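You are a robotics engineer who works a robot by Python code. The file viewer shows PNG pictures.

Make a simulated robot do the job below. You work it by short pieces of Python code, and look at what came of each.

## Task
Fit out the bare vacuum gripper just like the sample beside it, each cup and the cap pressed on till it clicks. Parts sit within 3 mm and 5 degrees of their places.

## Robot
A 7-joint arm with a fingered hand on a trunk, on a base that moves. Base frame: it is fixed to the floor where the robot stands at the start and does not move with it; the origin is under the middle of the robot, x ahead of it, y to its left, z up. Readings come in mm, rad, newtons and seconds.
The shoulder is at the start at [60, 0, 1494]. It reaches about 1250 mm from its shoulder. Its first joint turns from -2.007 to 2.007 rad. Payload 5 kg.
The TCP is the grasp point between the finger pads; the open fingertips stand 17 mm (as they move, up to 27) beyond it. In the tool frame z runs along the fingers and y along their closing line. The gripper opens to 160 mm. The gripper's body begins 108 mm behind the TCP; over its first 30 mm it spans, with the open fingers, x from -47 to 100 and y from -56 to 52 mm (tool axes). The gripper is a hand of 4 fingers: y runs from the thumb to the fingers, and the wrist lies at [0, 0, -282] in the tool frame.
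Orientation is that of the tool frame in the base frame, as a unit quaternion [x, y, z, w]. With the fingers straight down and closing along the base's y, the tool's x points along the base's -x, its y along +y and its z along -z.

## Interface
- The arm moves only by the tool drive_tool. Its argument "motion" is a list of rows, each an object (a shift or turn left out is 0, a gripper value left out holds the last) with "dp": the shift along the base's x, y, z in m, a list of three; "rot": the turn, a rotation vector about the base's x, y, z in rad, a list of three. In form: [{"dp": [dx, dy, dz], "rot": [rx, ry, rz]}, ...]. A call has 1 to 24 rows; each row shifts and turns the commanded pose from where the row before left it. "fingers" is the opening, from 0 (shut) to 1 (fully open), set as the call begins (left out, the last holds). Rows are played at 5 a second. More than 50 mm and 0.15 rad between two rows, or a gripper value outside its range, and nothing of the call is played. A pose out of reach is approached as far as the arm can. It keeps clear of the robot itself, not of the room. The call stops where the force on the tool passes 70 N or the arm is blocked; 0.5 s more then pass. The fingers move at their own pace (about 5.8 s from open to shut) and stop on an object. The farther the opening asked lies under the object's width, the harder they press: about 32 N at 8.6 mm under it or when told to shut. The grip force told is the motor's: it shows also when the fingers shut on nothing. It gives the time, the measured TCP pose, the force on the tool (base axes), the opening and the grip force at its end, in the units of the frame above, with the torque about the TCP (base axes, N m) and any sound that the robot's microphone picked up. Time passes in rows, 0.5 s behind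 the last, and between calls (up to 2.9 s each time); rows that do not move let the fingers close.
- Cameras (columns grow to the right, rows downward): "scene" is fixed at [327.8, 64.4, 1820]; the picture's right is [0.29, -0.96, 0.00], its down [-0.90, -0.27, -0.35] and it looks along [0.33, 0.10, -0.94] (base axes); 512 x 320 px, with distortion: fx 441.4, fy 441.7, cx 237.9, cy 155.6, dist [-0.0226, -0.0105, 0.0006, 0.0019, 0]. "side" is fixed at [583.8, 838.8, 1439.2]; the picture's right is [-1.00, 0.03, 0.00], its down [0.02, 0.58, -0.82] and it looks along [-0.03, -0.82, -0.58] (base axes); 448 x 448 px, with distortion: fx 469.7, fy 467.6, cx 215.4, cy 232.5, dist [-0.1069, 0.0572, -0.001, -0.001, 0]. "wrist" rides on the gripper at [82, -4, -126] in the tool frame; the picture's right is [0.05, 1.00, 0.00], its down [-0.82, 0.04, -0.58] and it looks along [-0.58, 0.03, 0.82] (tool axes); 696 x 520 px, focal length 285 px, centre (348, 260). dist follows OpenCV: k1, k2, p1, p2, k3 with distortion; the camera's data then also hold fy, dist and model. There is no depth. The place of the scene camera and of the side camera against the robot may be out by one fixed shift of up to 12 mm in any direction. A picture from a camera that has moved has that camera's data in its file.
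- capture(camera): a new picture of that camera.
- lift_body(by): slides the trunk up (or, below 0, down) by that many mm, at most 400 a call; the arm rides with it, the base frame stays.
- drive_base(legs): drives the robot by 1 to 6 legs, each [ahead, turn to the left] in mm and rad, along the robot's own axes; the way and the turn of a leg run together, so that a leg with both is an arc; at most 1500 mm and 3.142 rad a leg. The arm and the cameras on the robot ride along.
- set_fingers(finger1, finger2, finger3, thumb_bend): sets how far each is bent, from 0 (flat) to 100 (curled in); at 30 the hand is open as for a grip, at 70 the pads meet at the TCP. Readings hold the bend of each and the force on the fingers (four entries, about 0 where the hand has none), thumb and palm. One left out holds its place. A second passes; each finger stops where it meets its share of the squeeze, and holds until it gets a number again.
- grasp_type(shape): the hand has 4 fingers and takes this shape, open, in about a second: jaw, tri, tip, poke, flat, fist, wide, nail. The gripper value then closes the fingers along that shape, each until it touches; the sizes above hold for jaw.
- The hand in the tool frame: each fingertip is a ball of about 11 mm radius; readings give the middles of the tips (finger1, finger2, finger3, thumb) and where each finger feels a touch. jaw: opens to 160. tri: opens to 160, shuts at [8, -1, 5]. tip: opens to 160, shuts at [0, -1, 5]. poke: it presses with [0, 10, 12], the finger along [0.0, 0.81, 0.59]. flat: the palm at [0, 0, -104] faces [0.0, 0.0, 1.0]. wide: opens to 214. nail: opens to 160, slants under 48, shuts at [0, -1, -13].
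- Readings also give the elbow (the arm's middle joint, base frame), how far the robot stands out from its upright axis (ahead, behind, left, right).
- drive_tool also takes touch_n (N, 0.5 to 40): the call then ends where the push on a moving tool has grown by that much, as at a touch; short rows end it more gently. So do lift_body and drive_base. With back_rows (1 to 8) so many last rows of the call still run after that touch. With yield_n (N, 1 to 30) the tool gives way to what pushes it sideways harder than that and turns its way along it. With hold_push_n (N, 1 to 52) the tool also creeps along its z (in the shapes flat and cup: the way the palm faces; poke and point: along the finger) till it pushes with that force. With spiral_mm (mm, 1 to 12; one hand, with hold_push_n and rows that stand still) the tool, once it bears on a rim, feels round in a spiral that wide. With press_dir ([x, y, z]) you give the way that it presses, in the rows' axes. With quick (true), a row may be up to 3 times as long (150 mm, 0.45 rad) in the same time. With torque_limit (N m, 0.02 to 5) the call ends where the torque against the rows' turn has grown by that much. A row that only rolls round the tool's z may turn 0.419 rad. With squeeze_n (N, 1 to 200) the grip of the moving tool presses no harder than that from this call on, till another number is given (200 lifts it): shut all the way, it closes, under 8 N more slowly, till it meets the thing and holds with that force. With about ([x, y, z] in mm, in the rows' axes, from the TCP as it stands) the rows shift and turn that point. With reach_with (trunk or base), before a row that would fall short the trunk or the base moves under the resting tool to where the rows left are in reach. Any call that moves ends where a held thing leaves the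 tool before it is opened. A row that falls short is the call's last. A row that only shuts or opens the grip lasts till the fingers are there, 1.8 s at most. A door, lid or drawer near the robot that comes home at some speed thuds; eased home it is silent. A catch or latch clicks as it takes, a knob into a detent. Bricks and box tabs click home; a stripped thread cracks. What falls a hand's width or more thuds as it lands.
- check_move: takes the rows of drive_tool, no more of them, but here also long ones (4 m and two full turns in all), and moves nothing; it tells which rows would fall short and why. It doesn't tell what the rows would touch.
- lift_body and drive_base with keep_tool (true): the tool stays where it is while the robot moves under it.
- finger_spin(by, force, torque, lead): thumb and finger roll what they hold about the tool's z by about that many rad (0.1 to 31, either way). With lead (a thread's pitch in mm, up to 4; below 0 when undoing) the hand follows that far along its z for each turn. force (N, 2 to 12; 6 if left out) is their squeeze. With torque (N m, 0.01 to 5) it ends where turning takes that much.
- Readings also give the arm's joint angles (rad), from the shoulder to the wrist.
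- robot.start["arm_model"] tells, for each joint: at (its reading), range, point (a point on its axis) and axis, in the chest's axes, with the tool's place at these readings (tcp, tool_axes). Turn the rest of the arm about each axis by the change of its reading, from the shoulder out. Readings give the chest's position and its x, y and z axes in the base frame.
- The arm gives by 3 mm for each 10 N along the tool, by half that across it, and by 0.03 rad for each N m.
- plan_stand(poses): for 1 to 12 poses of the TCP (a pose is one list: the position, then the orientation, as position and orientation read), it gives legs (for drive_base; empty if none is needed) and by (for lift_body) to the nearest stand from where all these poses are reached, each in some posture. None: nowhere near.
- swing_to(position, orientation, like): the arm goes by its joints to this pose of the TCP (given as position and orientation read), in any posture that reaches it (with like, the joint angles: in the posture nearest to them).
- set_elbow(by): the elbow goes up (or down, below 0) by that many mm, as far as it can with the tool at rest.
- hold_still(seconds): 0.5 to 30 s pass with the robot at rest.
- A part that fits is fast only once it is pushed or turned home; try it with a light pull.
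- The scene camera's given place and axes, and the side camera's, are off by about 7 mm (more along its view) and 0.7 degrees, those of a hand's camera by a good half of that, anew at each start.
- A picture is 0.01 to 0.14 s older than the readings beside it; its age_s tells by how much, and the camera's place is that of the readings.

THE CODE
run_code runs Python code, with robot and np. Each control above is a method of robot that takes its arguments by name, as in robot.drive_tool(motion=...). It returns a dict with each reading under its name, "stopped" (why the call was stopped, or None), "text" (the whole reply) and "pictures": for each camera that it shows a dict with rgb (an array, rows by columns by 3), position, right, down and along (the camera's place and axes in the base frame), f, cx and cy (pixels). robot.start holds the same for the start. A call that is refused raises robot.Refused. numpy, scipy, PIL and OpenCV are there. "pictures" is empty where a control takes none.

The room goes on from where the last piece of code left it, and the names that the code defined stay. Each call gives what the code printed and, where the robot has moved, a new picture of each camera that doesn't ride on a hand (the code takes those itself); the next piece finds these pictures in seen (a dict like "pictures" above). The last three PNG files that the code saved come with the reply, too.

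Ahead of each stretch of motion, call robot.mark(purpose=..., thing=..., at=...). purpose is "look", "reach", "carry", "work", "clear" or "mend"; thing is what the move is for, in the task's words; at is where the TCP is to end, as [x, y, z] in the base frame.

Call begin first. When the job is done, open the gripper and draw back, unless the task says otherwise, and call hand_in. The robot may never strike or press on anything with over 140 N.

Request:
begin()

```text
The code runs in /workdir/runs/start0.
time_s: 0.0
position: [585.9, -166.9, 1126.7]
orientation: [0.001, 1.0, 0.0, 0.0]
wrist_force: [-0.3, -0.4, 0.6]
ft_torque: [0.01, 0.01, 0.01]
grip_width: 159.8
grasp_force: 0.1
shape: jaw
bend: [30.0, 30.0, 30.0, 30.0]
finger forces: [0.1, 0.0, 0.1, 0.1, 0.1, 0.0]
fingertips: [[29.3, 89.6, 6.9], [0.1, 89.7, 6.5], [-29.9, 90.3, 6.8], [-0.4, -92.3, 4.1]]
joint angles: [0.36, 0.742, 0.061, 2.086, -0.131, 0.318, -1.759]
elbow: [407.2, -126.0, 1831.0]
trunk travel left (down, up): [-849.0, 141.0]
robot x, y, heading: [-3.7, 0.7, -0.001]
stands out: [645.0, 310.0, 350.0, 350.0]
chest position: [0.6, 0.6, 1494.4]
chest axes: [[1.0, 0.0, -0.0001], [0.0, 1.0, 0.0], [0.0001, 0.0, 1.0]]
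at 0 s; pictures: scene, side
```

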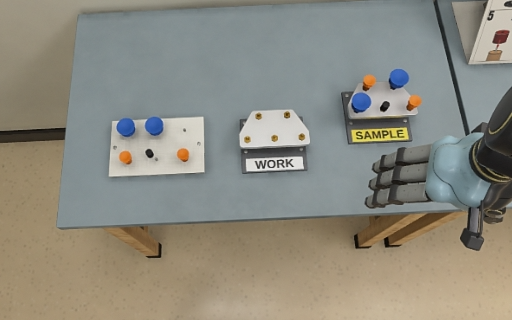

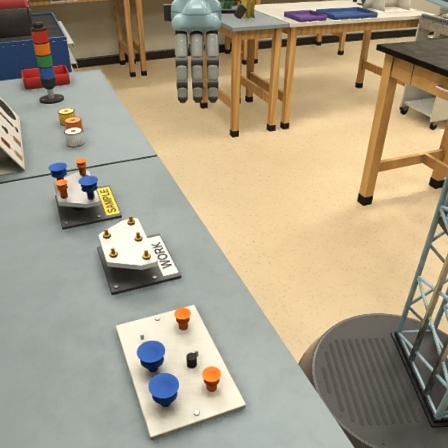

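```python
from PIL import Image
import cv2
print(robot.start.keys())
print(robot.start['arm_model'])
for k,v in robot.start['pictures'].items():
    print(k,{a:b for a,b in v.items() if a!='rgb'})
def crop(p,box,s,name):
    im=Image.fromarray(p['rgb'] if isinstance(p,dict) else p).crop(box)
    im=im.resize((im.width*s,im.height*s),Image.BICUBIC); im.save(name)
sc=robot.start['pictures']['scene']; sd=robot.start['pictures']['side']
crop(sc,(90,50,440,200),4,'a.png')
crop(sd,(30,140,270,448),4,'b.png')
r=robot.capture(camera='wrist'); w=r['pictures']['wrist']
print({a:b for a,b in w.items() if a!='rgb'})
crop(w,(0,0,696,520),2,'c.png')
```

```text
dict_keys(['stopped', 'text', 'time_s', 'position', 'orientation', 'wrist_force', 'ft_torque', 'grip_width', 'grasp_force', 'shape', 'bend', 'finger forces', 'fingertips', 'joint angles', 'elbow', 'trunk travel left (down, up)', 'robot x, y, heading', 'stands out', 'chest position', 'chest axes', 'pictures', 'arm_model'])
{'at': [0.35867, 0.74211, 0.06056, 2.08584, -0.1316, 0.31713, -1.75982], 'range': [[-1.95477, 1.95477], [-0.31416, 2.70526], [-2.56563, 2.56563], [0.03491, 2.56563], [-2.86234, 2.86234], [-2.00713, 2.00713], [-3.00197, 3.00197]], 'point': [[59.9, 0.0, -99.9], [59.9, 0.0, 0.1], [154.6, -35.5, 110.5], [406.4, -127.1, 338.9], [490.5, -149.0, 212.1], [586.5, -167.4, -85.6], [586.5, -167.4, -155.6]], 'axis': [[0.0001, 0.0, -1.0], [0.351, 0.9364, 0.0], [0.6328, -0.2373, 0.7371], [0.3086, 0.9503, 0.0409], [0.3063, -0.0586, -0.9501], [0.1879, 0.9822, 0.0], [0.0001, 0.0, -1.0]], 'slides': [False, False, False, False, False, False, False], 'tcp': [586.5, -167.4, -367.3], 'tool_axes': [[-1.0, 0.0, -0.0001], [0.0, 1.0, 0.0], [0.0001, 0.0, -1.0]]}
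scene {'position': array([ 327.8,   64.4, 1820. ]), 'right': array([ 0.2932, -0.956 ,  0.    ]), 'down': array([-0.8963, -0.2749, -0.3481]), 'along': array([ 0.3328,  0.1021, -0.9375]), 'f': 441.4, 'cx': 237.9, 'cy': 155.6, 'fy': 441.7, 'dist': array([-0.0226, -0.0105,  0.0006,  0.0019,  0.    ]), 'model': 'radial', 'age_s': 0.105}
wrist {'position': array([ 504. , -170.7, 1252.9]), 'right': array([-4.970e-02,  9.988e-01,  1.000e-04]), 'down': array([0.8156, 0.0405, 0.5772]), 'along': array([ 0.5764,  0.0287, -0.8166]), 'f': 284.6, 'cx': 348.0, 'cy': 260.0, 'age_s': 0.114}
side {'position': array([ 583.8,  838.8, 1439.2]), 'right': array([-0.9995,  0.0318,  0.    ]), 'down': array([ 0.0184,  0.5766, -0.8168]), 'along': array([-0.026 , -0.8164, -0.5769]), 'f': 469.7, 'cx': 215.4, 'cy': 232.5, 'fy': 467.6, 'dist': array([-0.1069,  0.0572, -0.001 , -0.001 ,  0.    ]), 'model': 'radial', 'age_s': 0.11}
{'position': array([ 504. , -170.7, 1252.9]), 'right': array([-4.970e-02,  9.988e-01,  1.000e-04]), 'down': array([0.8156, 0.0405, 0.5772]), 'along': array([ 0.5764,  0.0287, -0.8166]), 'f': 284.6, 'cx': 348.0, 'cy': 260.0, 'age_s': 0.114}
at 0 s; pictures: a.png, b.png, c.png
```

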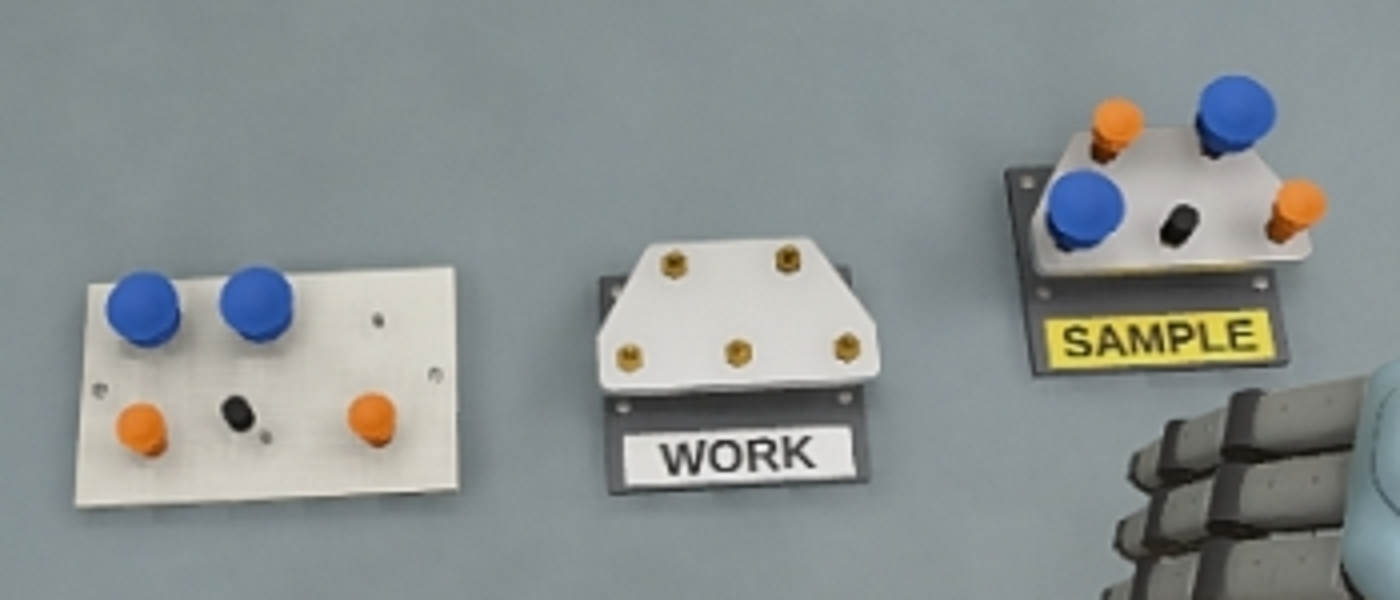

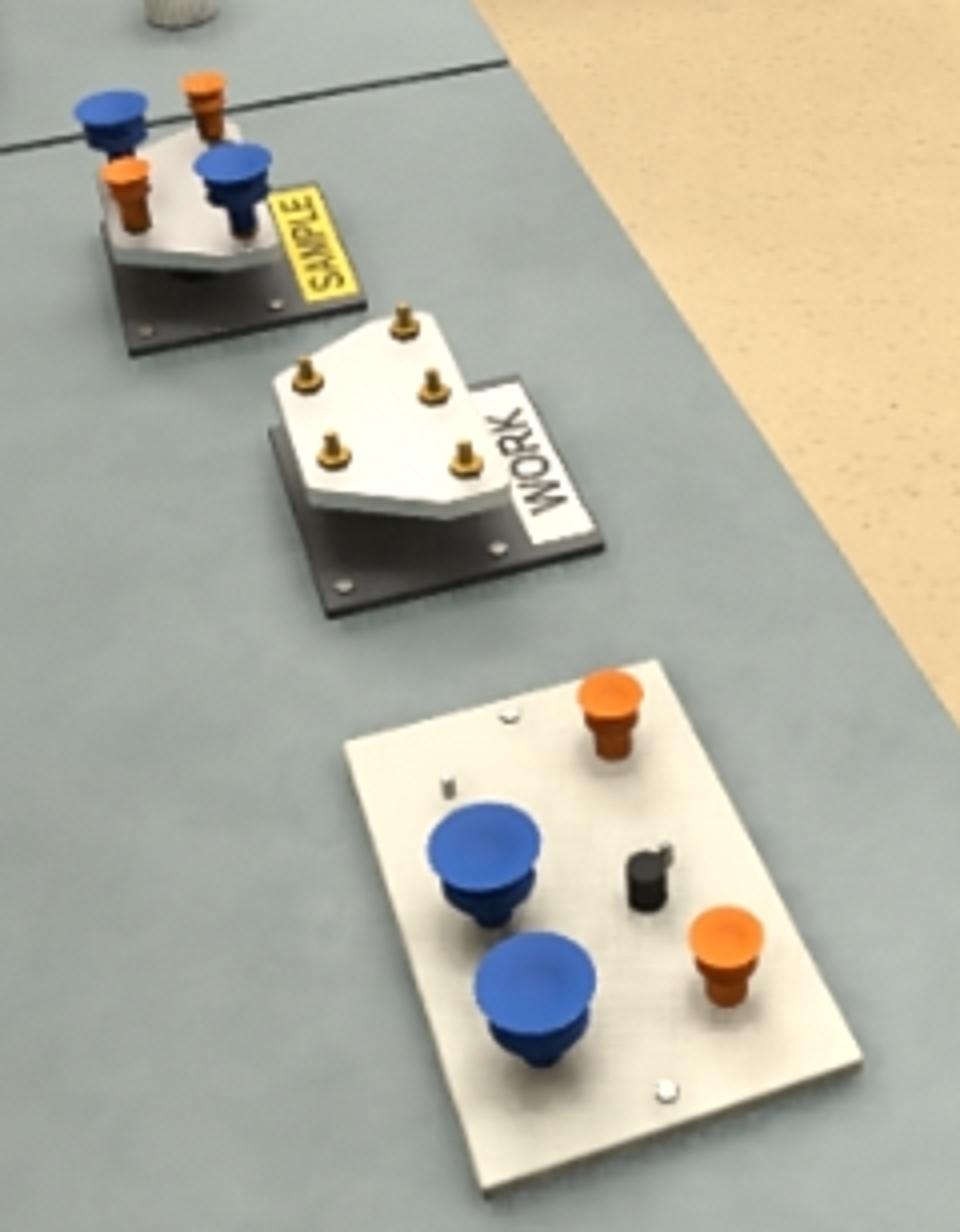

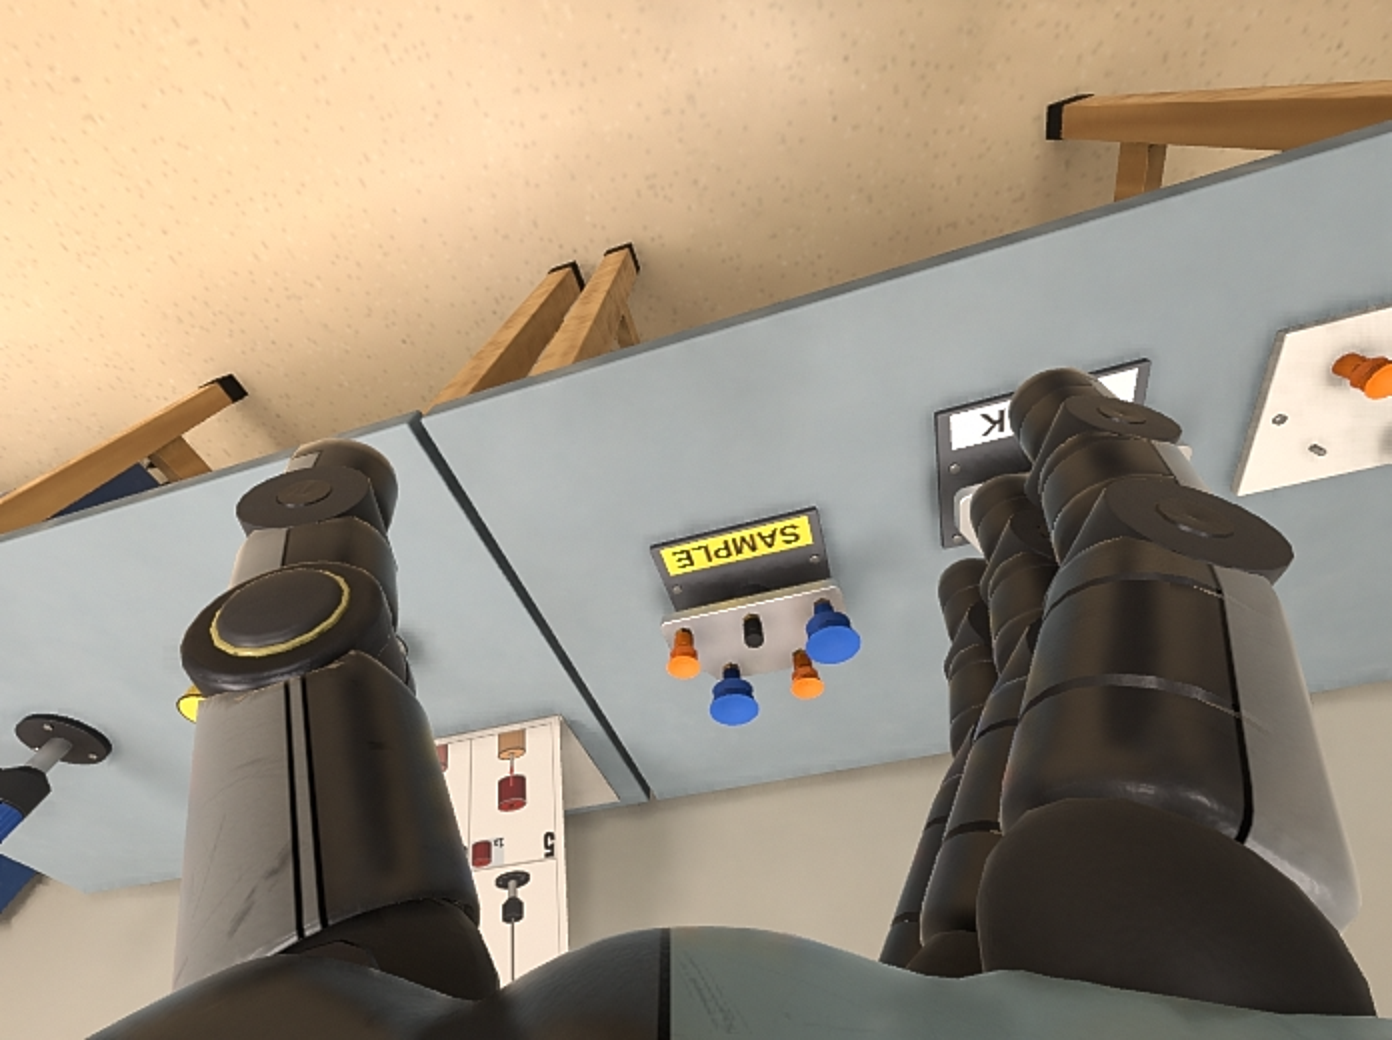

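```python
def avgcap(cam,n=6):
    ps=[robot.capture(camera=cam)['pictures'][cam] for i in range(n)]
    p=dict(ps[-1]); p['rgb']=np.mean([q['rgb'].astype(float) for q in ps],0).round().astype(np.uint8); return p
sc0=avgcap('scene'); sd0=avgcap('side'); w0=avgcap('wrist')
from PIL import ImageDraw
def gcrop(p,box,s,name,step=10,pts=None):
    im=Image.fromarray(p['rgb']).crop(box)
    im=im.resize((im.width*s,im.height*s),Image.BICUBIC)
    d=ImageDraw.Draw(im)
    for x in range((box[0]//step+1)*step,box[2],step):
        X=(x-box[0]+.5)*s; d.line([(X,0),(X,8)],fill='red'); d.text((X-8,9),str(x),fill='red')
    for y in range((box[1]//step+1)*step,box[3],step):
        Y=(y-box[1]+.5)*s; d.line([(0,Y),(8,Y)],fill='red'); d.text((9,Y-5),str(y),fill='red')
    if pts is not None:
        for x,y in pts:
            X=(x-box[0]+.5)*s;Y=(y-box[1]+.5)*s
            d.line([(X-4,Y),(X+4,Y)],fill='lime');d.line([(X,Y-4),(X,Y+4)],fill='lime')
    im.save(name)
gcrop(sc0,(100,100,320,185),7,'a.png')
gcrop(sd0,(40,150,190,300),8,'b.png')
gcrop(sd0,(110,295,250,445),8,'c.png')
```

```text
at 0 s; pictures: a.png, b.png, c.png
```

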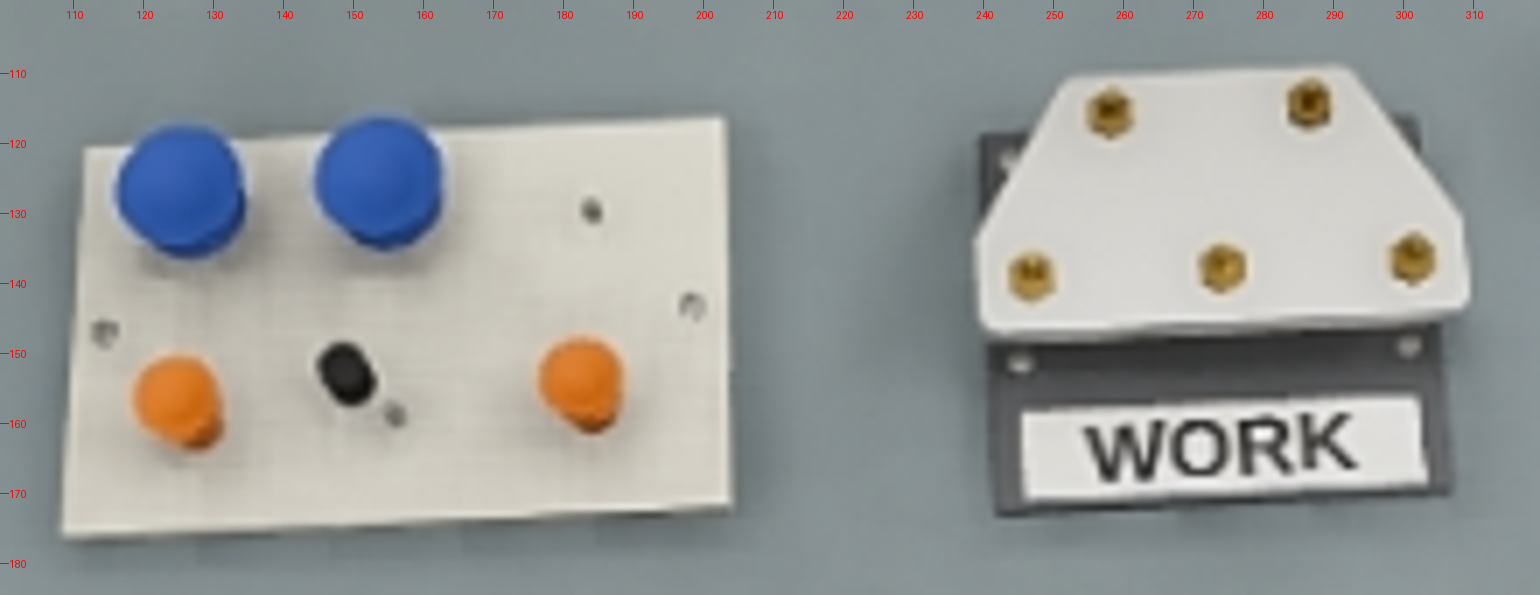

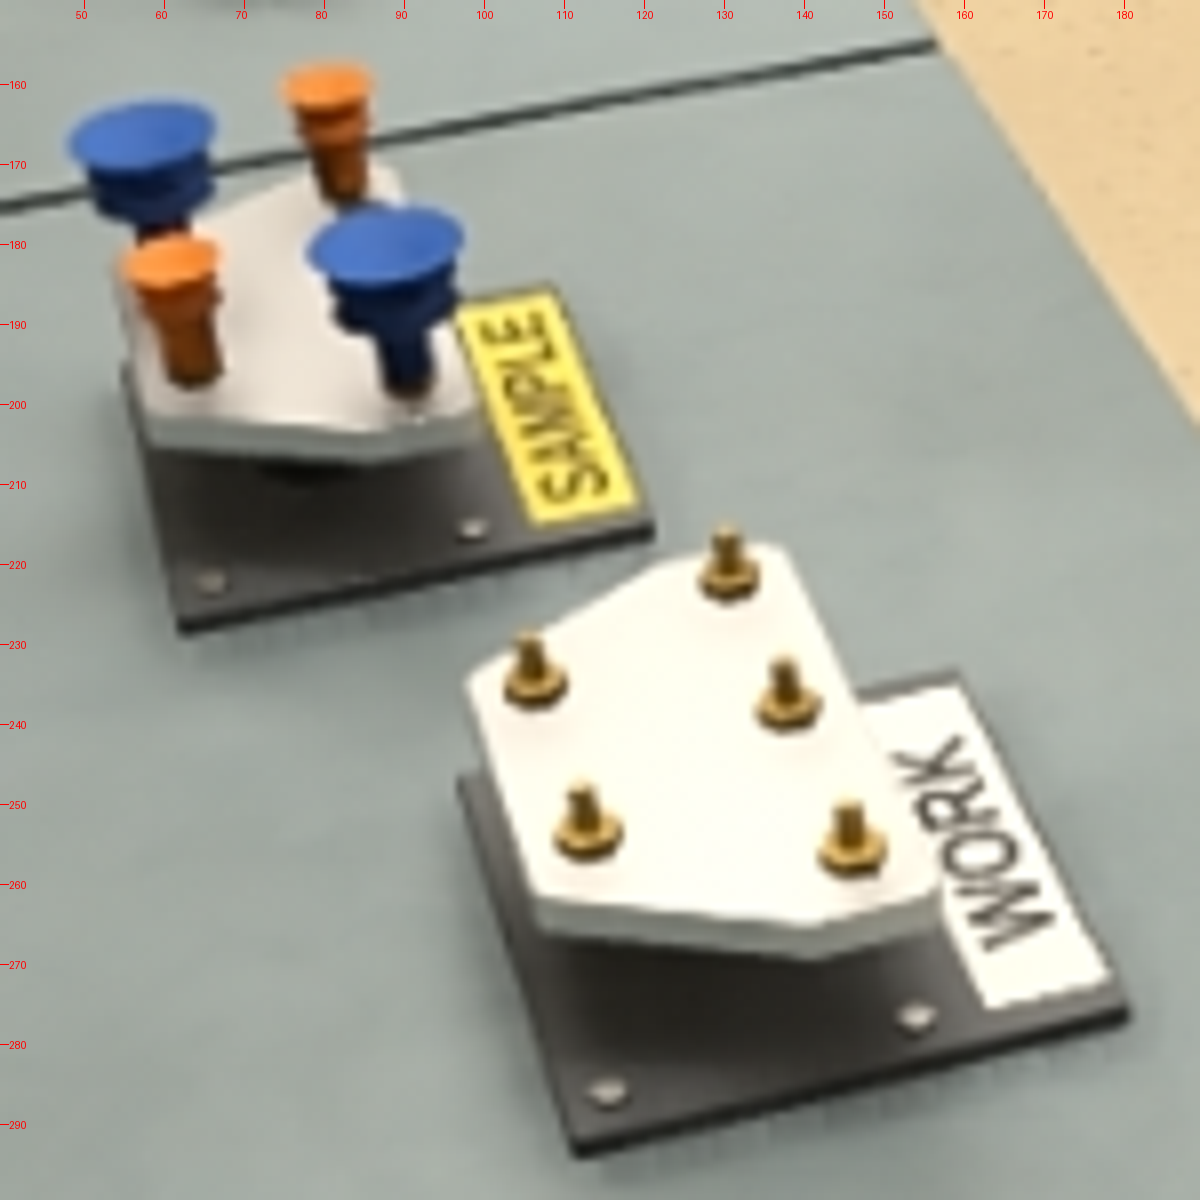

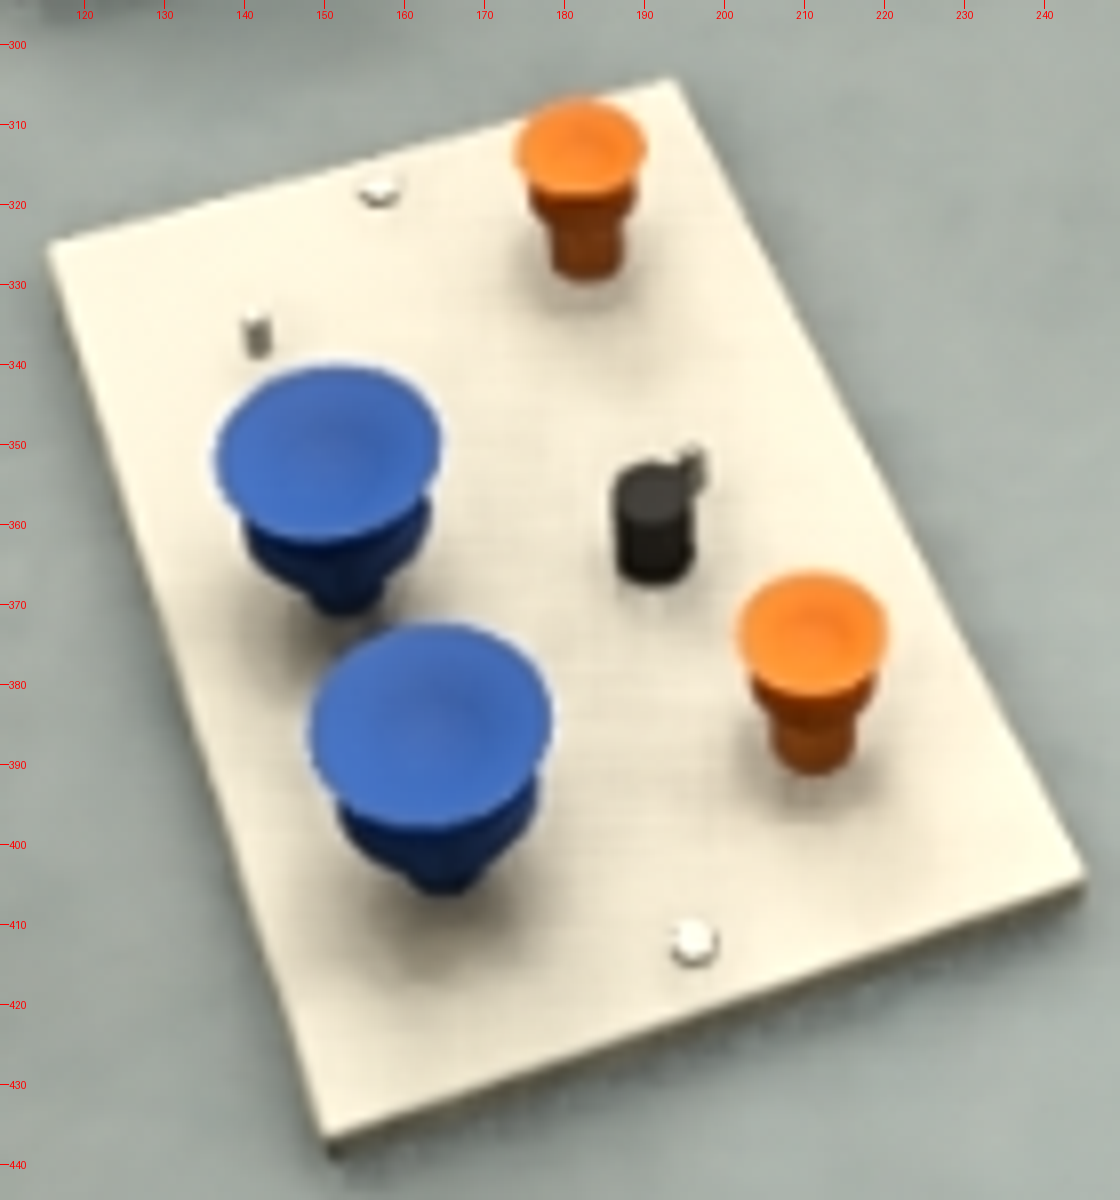

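```python
from scipy.spatial.transform import Rotation as Rot
from scipy.optimize import least_squares
def camR(p):
    M=np.array([p['right'],p['down'],p['along']],float)
    u,s,vt=np.linalg.svd(M); return u@vt
def camK(p): return np.array([[p['f'],0,p['cx']],[0,p.get('fy',p['f']),p['cy']],[0,0,1.]])
def ray(p,uv):
    n=cv2.undistortPoints(np.array([[uv]],float),camK(p),np.array(p.get('dist',np.zeros(5)),float))[0,0]
    d=camR(p).T@np.array([n[0],n[1],1]); return np.array(p['position'],float),d/np.linalg.norm(d)
def proj(p,X):
    X=np.atleast_2d(np.array(X,float)); Xc=(X-p['position'])@camR(p).T
    return cv2.projectPoints(Xc,np.zeros(3),np.zeros(3),camK(p),np.array(p.get('dist',np.zeros(5)),float))[0][:,0]
def tri(obs):
    A=np.zeros((3,3));b=np.zeros(3)
    rs=[ray(p,uv) for p,uv in obs]
    for o,d in rs:
        M=np.eye(3)-np.outer(d,d);A+=M;b+=M@o
    X=np.linalg.solve(A,b)
    return X,[round(np.linalg.norm(np.cross(X-o,d)),2) for o,d in rs]
def onz(p,uv,z):
    o,d=ray(p,uv); return o+d*(z-o[2])/d[2]
def unz(box,s,X,Y): return (box[0]+X/s-.5,box[1]+Y/s-.5)
A=lambda X,Y:unz((100,100),7,X,Y); B=lambda X,Y:unz((40,150),8,X,Y); C=lambda X,Y:unz((110,295),8,X,Y)
F={'blueL':(A(177,185),C(430,725)),'blueM':(A(378,176),C(328,452)),'orL':(A(175,396),C(812,633)),'orR':(A(580,378),C(580,147)),
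'cap':(A(343,367),C(652,491)),'trBL':(A(85,149),C(327,1135)),'trBR':(A(724,118),C(48,246)),'trFR':(A(732,504),C(674,78)),'trFL':(A(62,538),C(1086,873)),
'scrL':(A(104,332),C(693,938)),'scrR':(A(692,305),C(379,186)),'pinBR':(A(590,208),C(256,316)),
'sFL':(A(1032,271),B(849,805)),'sFM':(A(1223,262),B(785,662)),'sFR':(A(1415,253),B(726,531)),'sBL':(A(1110,107),B(583,789)),'sBR':(A(1311,98),B(530,638)),
'wscrFL':(A(1020,363),B(916,1016)),'wbFL':(A(995,513),B(1130,1008)),'wbFR':(A(1451,490),B(957,670)),'wbBL':(A(979,134),B(577,1143))}
np.set_printoptions(precision=2,suppress=True,linewidth=150)
P={}
for k,(a,b) in F.items():
    P[k],e=tri([(sc0,a),(sd0,b)]); print(k,P[k],e)
gcrop(w0,(310,240,450,370),8,'a.png')
gcrop(sc0,(330,60,430,150),10,'b.png')
gcrop(w0,(450,140,696,290),6,'c.png')
```

```text
blueL [645.77 434.75 896.86] [np.float64(2.91), np.float64(2.91)]
blueM [668.12 372.67 896.65] [np.float64(2.92), np.float64(2.92)]
orL [579.31 410.63 888.77] [np.float64(2.99), np.float64(2.99)]
orR [623.44 287.23 889.79] [np.float64(2.61), np.float64(2.61)]
cap [608.58 366.28 875.9 ] [np.float64(2.79), np.float64(2.79)]
trBL [663.53 487.35 854.59] [np.float64(3.15), np.float64(3.15)]
trBR [738.3  279.75 855.98] [np.float64(3.17), np.float64(3.17)]
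trFR [606.19 232.77 856.71] [np.float64(3.46), np.float64(3.46)]
trFL [531.22 440.01 855.6 ] [np.float64(3.12), np.float64(3.12)]
scrL [601.53 453.25 858.94] [np.float64(3.15), np.float64(3.15)]
scrR [668.47 267.26 859.47] [np.float64(2.93), np.float64(2.93)]
pinBR [689.83 310.12 865.88] [np.float64(2.54), np.float64(2.54)]
sFL [690.64 155.45 920.26] [np.float64(1.4), np.float64(1.4)]
sFM [711.01  98.71 920.8 ] [np.float64(1.39), np.float64(1.39)]
sFR [731.59  41.61 921.59] [np.float64(1.21), np.float64(1.21)]
sBL [752.53 147.76 920.46] [np.float64(1.42), np.float64(1.42)]
sBR [774.31  86.79 921.  ] [np.float64(1.4), np.float64(1.4)]
wscrFL [681.45 156.28 857.91] [np.float64(2.82), np.float64(2.82)]
wbFL [630.69 149.45 853.11] [np.float64(2.46), np.float64(2.46)]
wbFR [681.6    8.12 854.2 ] [np.float64(2.81), np.float64(2.81)]
wbBL [758.14 194.31 854.21] [np.float64(3.93), np.float64(3.93)]
at 0 s; pictures: a.png, b.png, c.png
```

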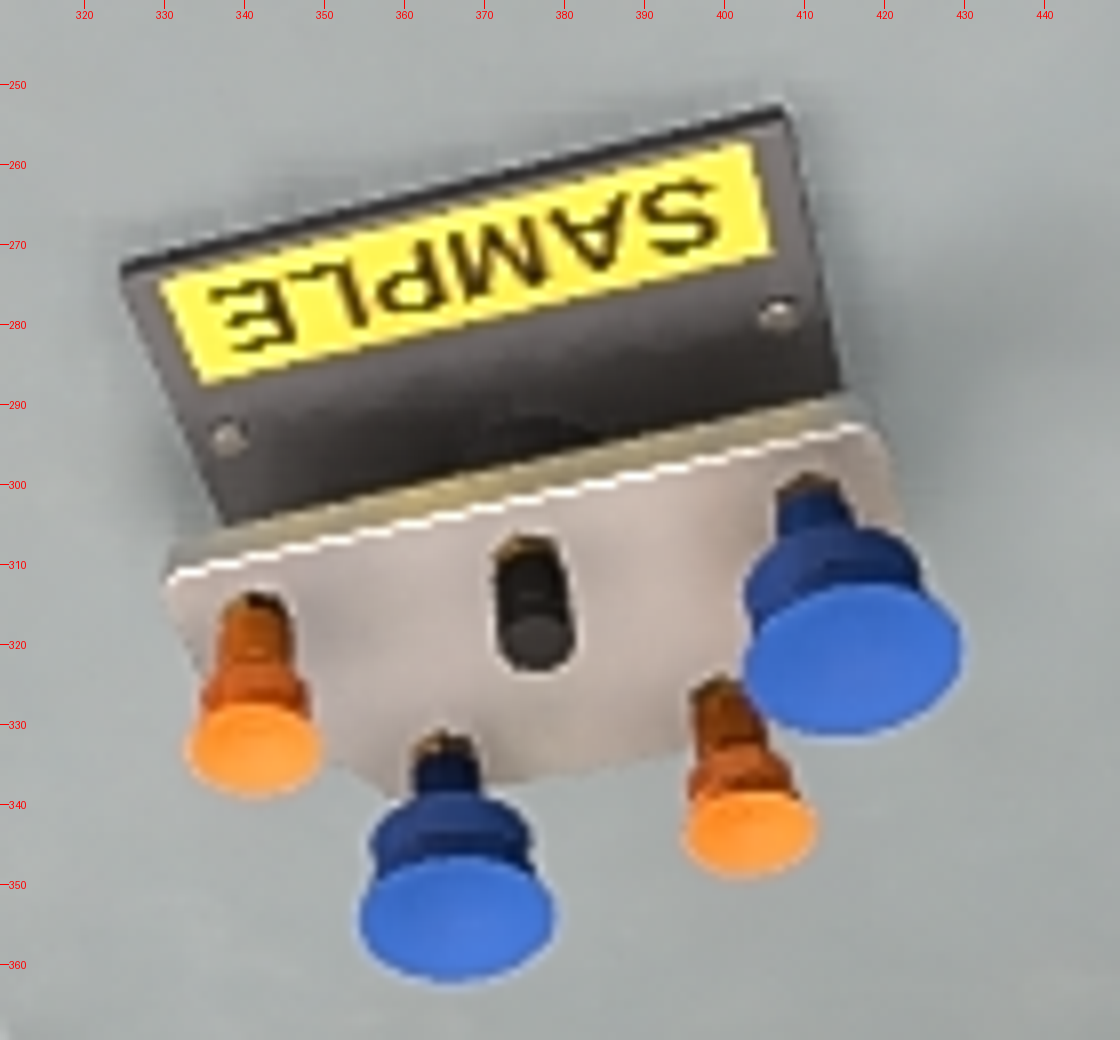

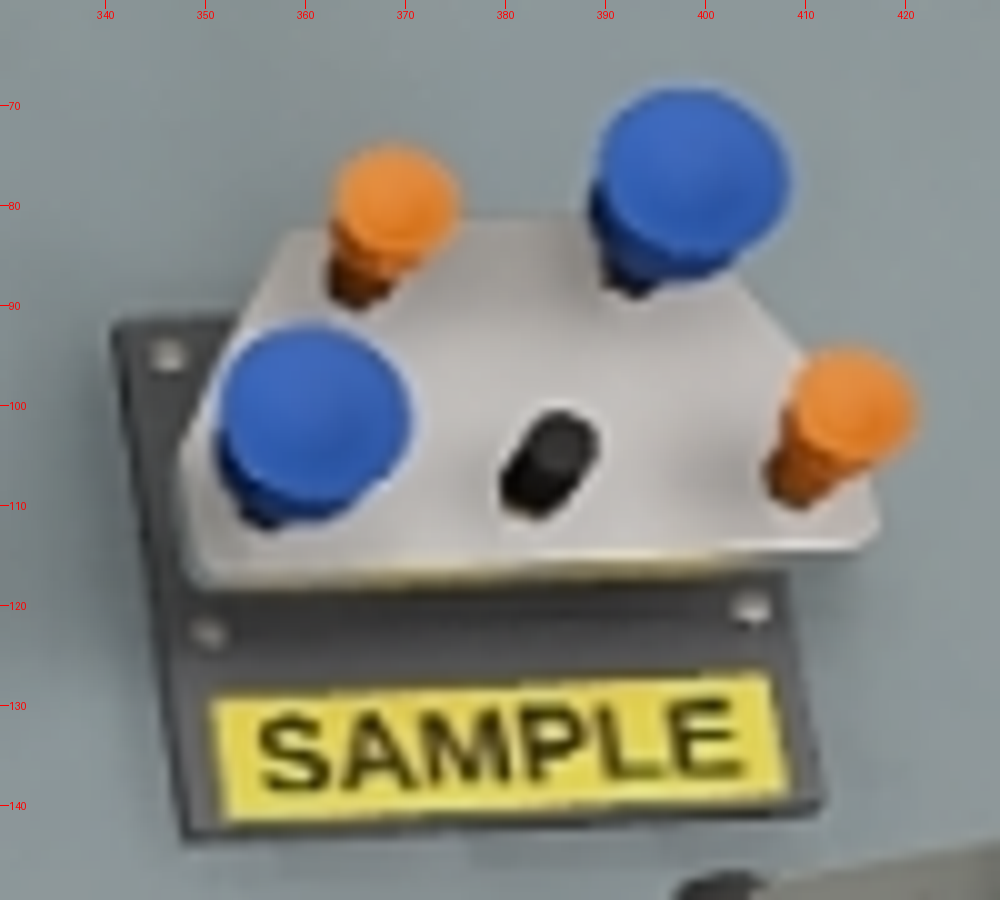

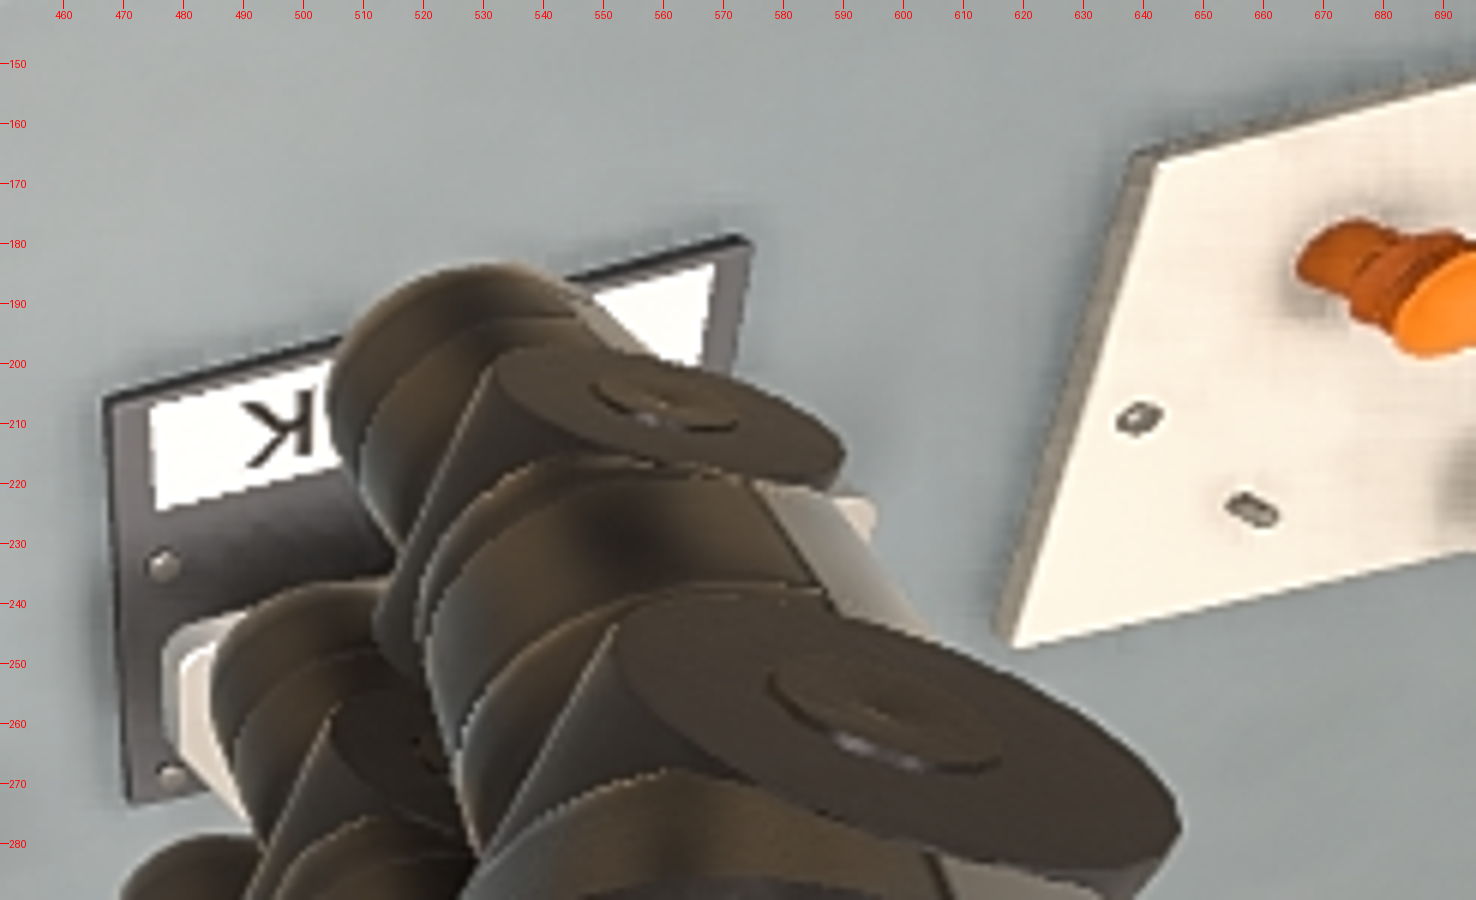

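```python
last=robot.start
YAW=np.radians(50)
def Rdown(yaw): return Rot.from_euler('z',yaw)*Rot.from_quat([0,1,0,0])
def show(r,keys=('stopped','time_s','position','orientation','wrist_force','ft_torque','grip_width','grasp_force','fingertips','finger forces')):
    print(r['text'])
def prof(n):
    t=np.linspace(0,1,n+1); return 0.5-0.5*np.cos(np.pi*t)
def rows_line(p0,p1,R0=None,R1=None,n=None,vmax=40):
    p0=np.array(p0,float);p1=np.array(p1,float);d=p1-p0
    rv=(R1*R0.inv()).as_rotvec() if R1 is not None else np.zeros(3)
    if n is None: n=int(max(2,np.ceil(np.linalg.norm(d)*1.571/vmax),np.ceil(np.linalg.norm(rv)*1.571/0.13)))
    s=np.diff(prof(n))
    return [{'dp':(d*k/1000).tolist(),'rot':(rv*k).tolist()} for k in s]
def drive(rows,**kw):
    global last
    last=robot.drive_tool(motion=rows,**kw); return last
W=[]
def wcap(tag,n=4):
    rs=[robot.capture(camera='wrist') for i in range(n)]
    p=dict(rs[-1]['pictures']['wrist']); p['rgb']=np.mean([q['pictures']['wrist']['rgb'].astype(float) for q in rs],0).round().astype(np.uint8)
    p['tag']=tag; p['r']={k:v for k,v in rs[-1].items() if k!='pictures'}; p['last']={k:v for k,v in last.items() if k!='pictures'}
    W.append(p); return p
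p=wcap('start'); print(p['r'])
tgt=[579,410,965]
rows=rows_line(last['position'],tgt,Rot.from_quat(last['orientation']),Rdown(YAW),vmax=46)
print(len(rows),robot.check_move(motion=rows)['text'])
robot.mark(purpose='reach',thing='orange cup',at=[579,410,885])
last=robot.grasp_type(shape='tip'); show(last)
rows=rows_line(last['position'],tgt,Rot.from_quat(last['orientation']),Rdown(YAW),vmax=46)
drive(rows,fingers=45/160); show(last)
p=wcap('aboveOrL'); gcrop(p,(0,0,696,520),2,'a.png',step=50)
```

```text
{'stopped': None, 'text': 'taken', 'taken': ''}
21 every row is in reach
fingertips at the last pose, as now bent (base frame): [[491.0, 444.0, 958.0], [511.0, 467.0, 958.0], [530.0, 490.0, 958.0], [650.0, 351.0, 961.0]]
time_s: 0.9
position: [586.0, -166.9, 1126.7]
orientation: [0.001, 1.0, 0.0, 0.0]
wrist_force: [-0.1, 0.4, -0.2]
ft_torque: [-0.02, -0.01, -0.01]
grip_width: 159.8
grasp_force: 0.1
shape: tip
bend: [2.0, 30.0, 2.0, 25.0]
finger forces: [0.0, 0.1, 0.0, 0.0, 0.1, 0.1]
fingertips: [[29.8, 123.5, -13.6], [0.1, 89.7, 6.5], [-30.4, 123.9, -13.9], [-0.5, -93.3, 4.1]]
joint angles: [0.36, 0.742, 0.061, 2.086, -0.131, 0.318, -1.759]
elbow: [407.2, -126.0, 1831.0]
trunk travel left (down, up): [-849.0, 141.0]
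robot x, y, heading: [-3.7, 0.7, -0.001]
stands out: [645.0, 310.0, 350.0, 350.0]
chest position: [0.6, 0.6, 1494.4]
chest axes: [[1.0, 0.0, -0.0001], [0.0, 1.0, 0.0], [0.0001, 0.0, 1.0]]
time_s: 5.5
position: [579.5, 409.6, 964.5]
orientation: [-0.423, 0.906, -0.003, -0.002]
wrist_force: [-0.1, 0.1, -0.2]
ft_torque: [0.0, 0.04, 0.03]
grip_width: 45.1
grasp_force: 0.1
shape: tip
bend: [2.0, 59.0, 2.0, 58.0]
finger forces: [0.0, 0.1, 0.1, 0.1, 0.1, 0.0]
fingertips: [[29.5, 124.1, -14.9], [-0.2, 32.4, 6.0], [-30.3, 123.7, -15.2], [0.0, -35.2, 3.4]]
joint angles: [-0.609, 1.133, 0.079, 1.676, -0.222, 0.347, -1.593]
elbow: [443.0, 272.7, 1668.5]
joints allow a turn about the tool's z of: [5.585, -2.094]
trunk travel left (down, up): [-849.0, 141.0]
robot x, y, heading: [-3.7, 0.7, -0.001]
stands out: [656.0, 310.0, 530.0, 350.0]
chest position: [0.7, 0.9, 1494.3]
chest axes: [[1.0, 0.0, -0.0001], [0.0, 1.0, -0.0002], [0.0001, 0.0002, 1.0]]
at 6 s; pictures: scene, side, a.png
```

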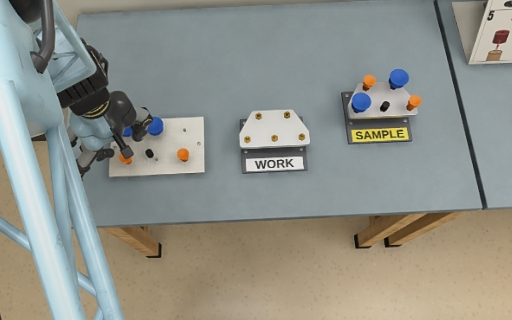

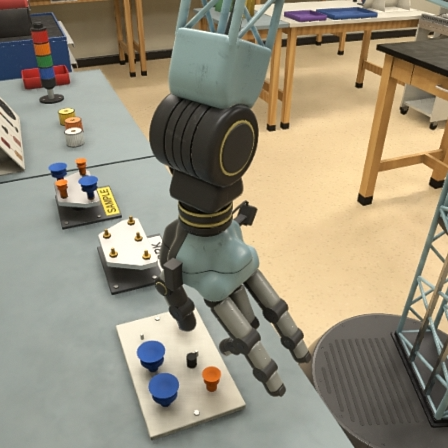

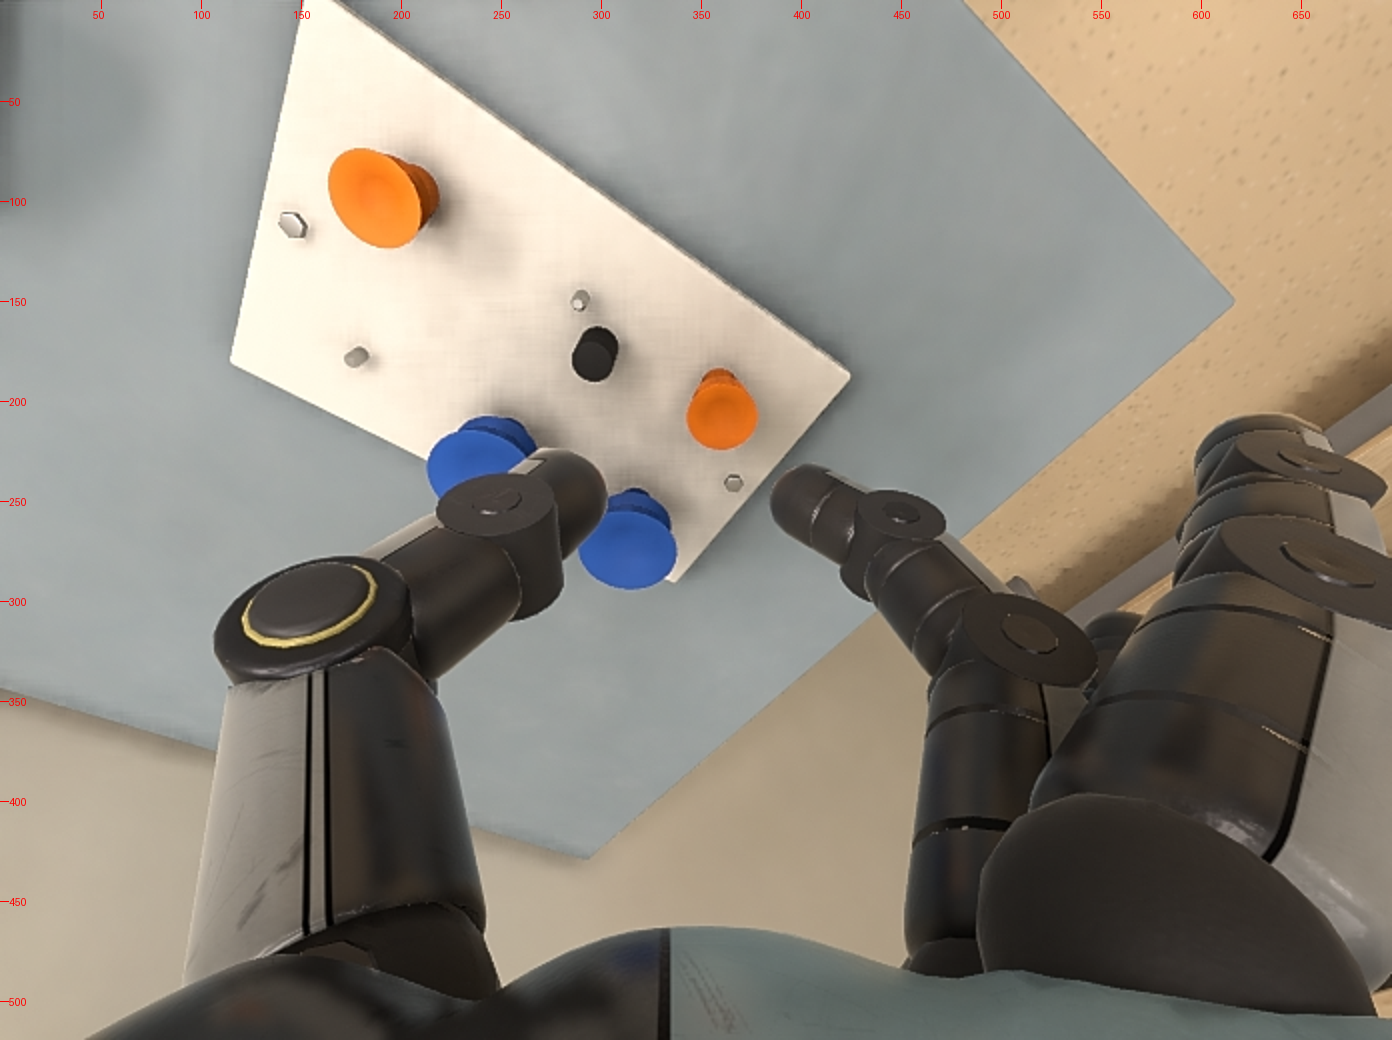

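```python
w1=W[-1]; print({a:b for a,b in w1.items() if a not in('rgb','last','r')})
sc1=avgcap('scene'); sd1=avgcap('side')
gcrop(w1,(105,60,325,200),7,'a.png')
gcrop(w1,(250,170,440,305),8,'b.png')
gcrop(sd1,(150,260,320,410),8,'c.png')
```

```text
{'position': array([ 530.7,  344.1, 1091.6]), 'right': array([-0.8,  0.6, -0. ]), 'down': array([0.49, 0.66, 0.57]), 'along': array([ 0.35,  0.46, -0.82]), 'f': 284.6, 'cx': 348.0, 'cy': 260.0, 'age_s': 0.125, 'tag': 'aboveOrL'}
at 6 s; pictures: a.png, b.png, c.png
```

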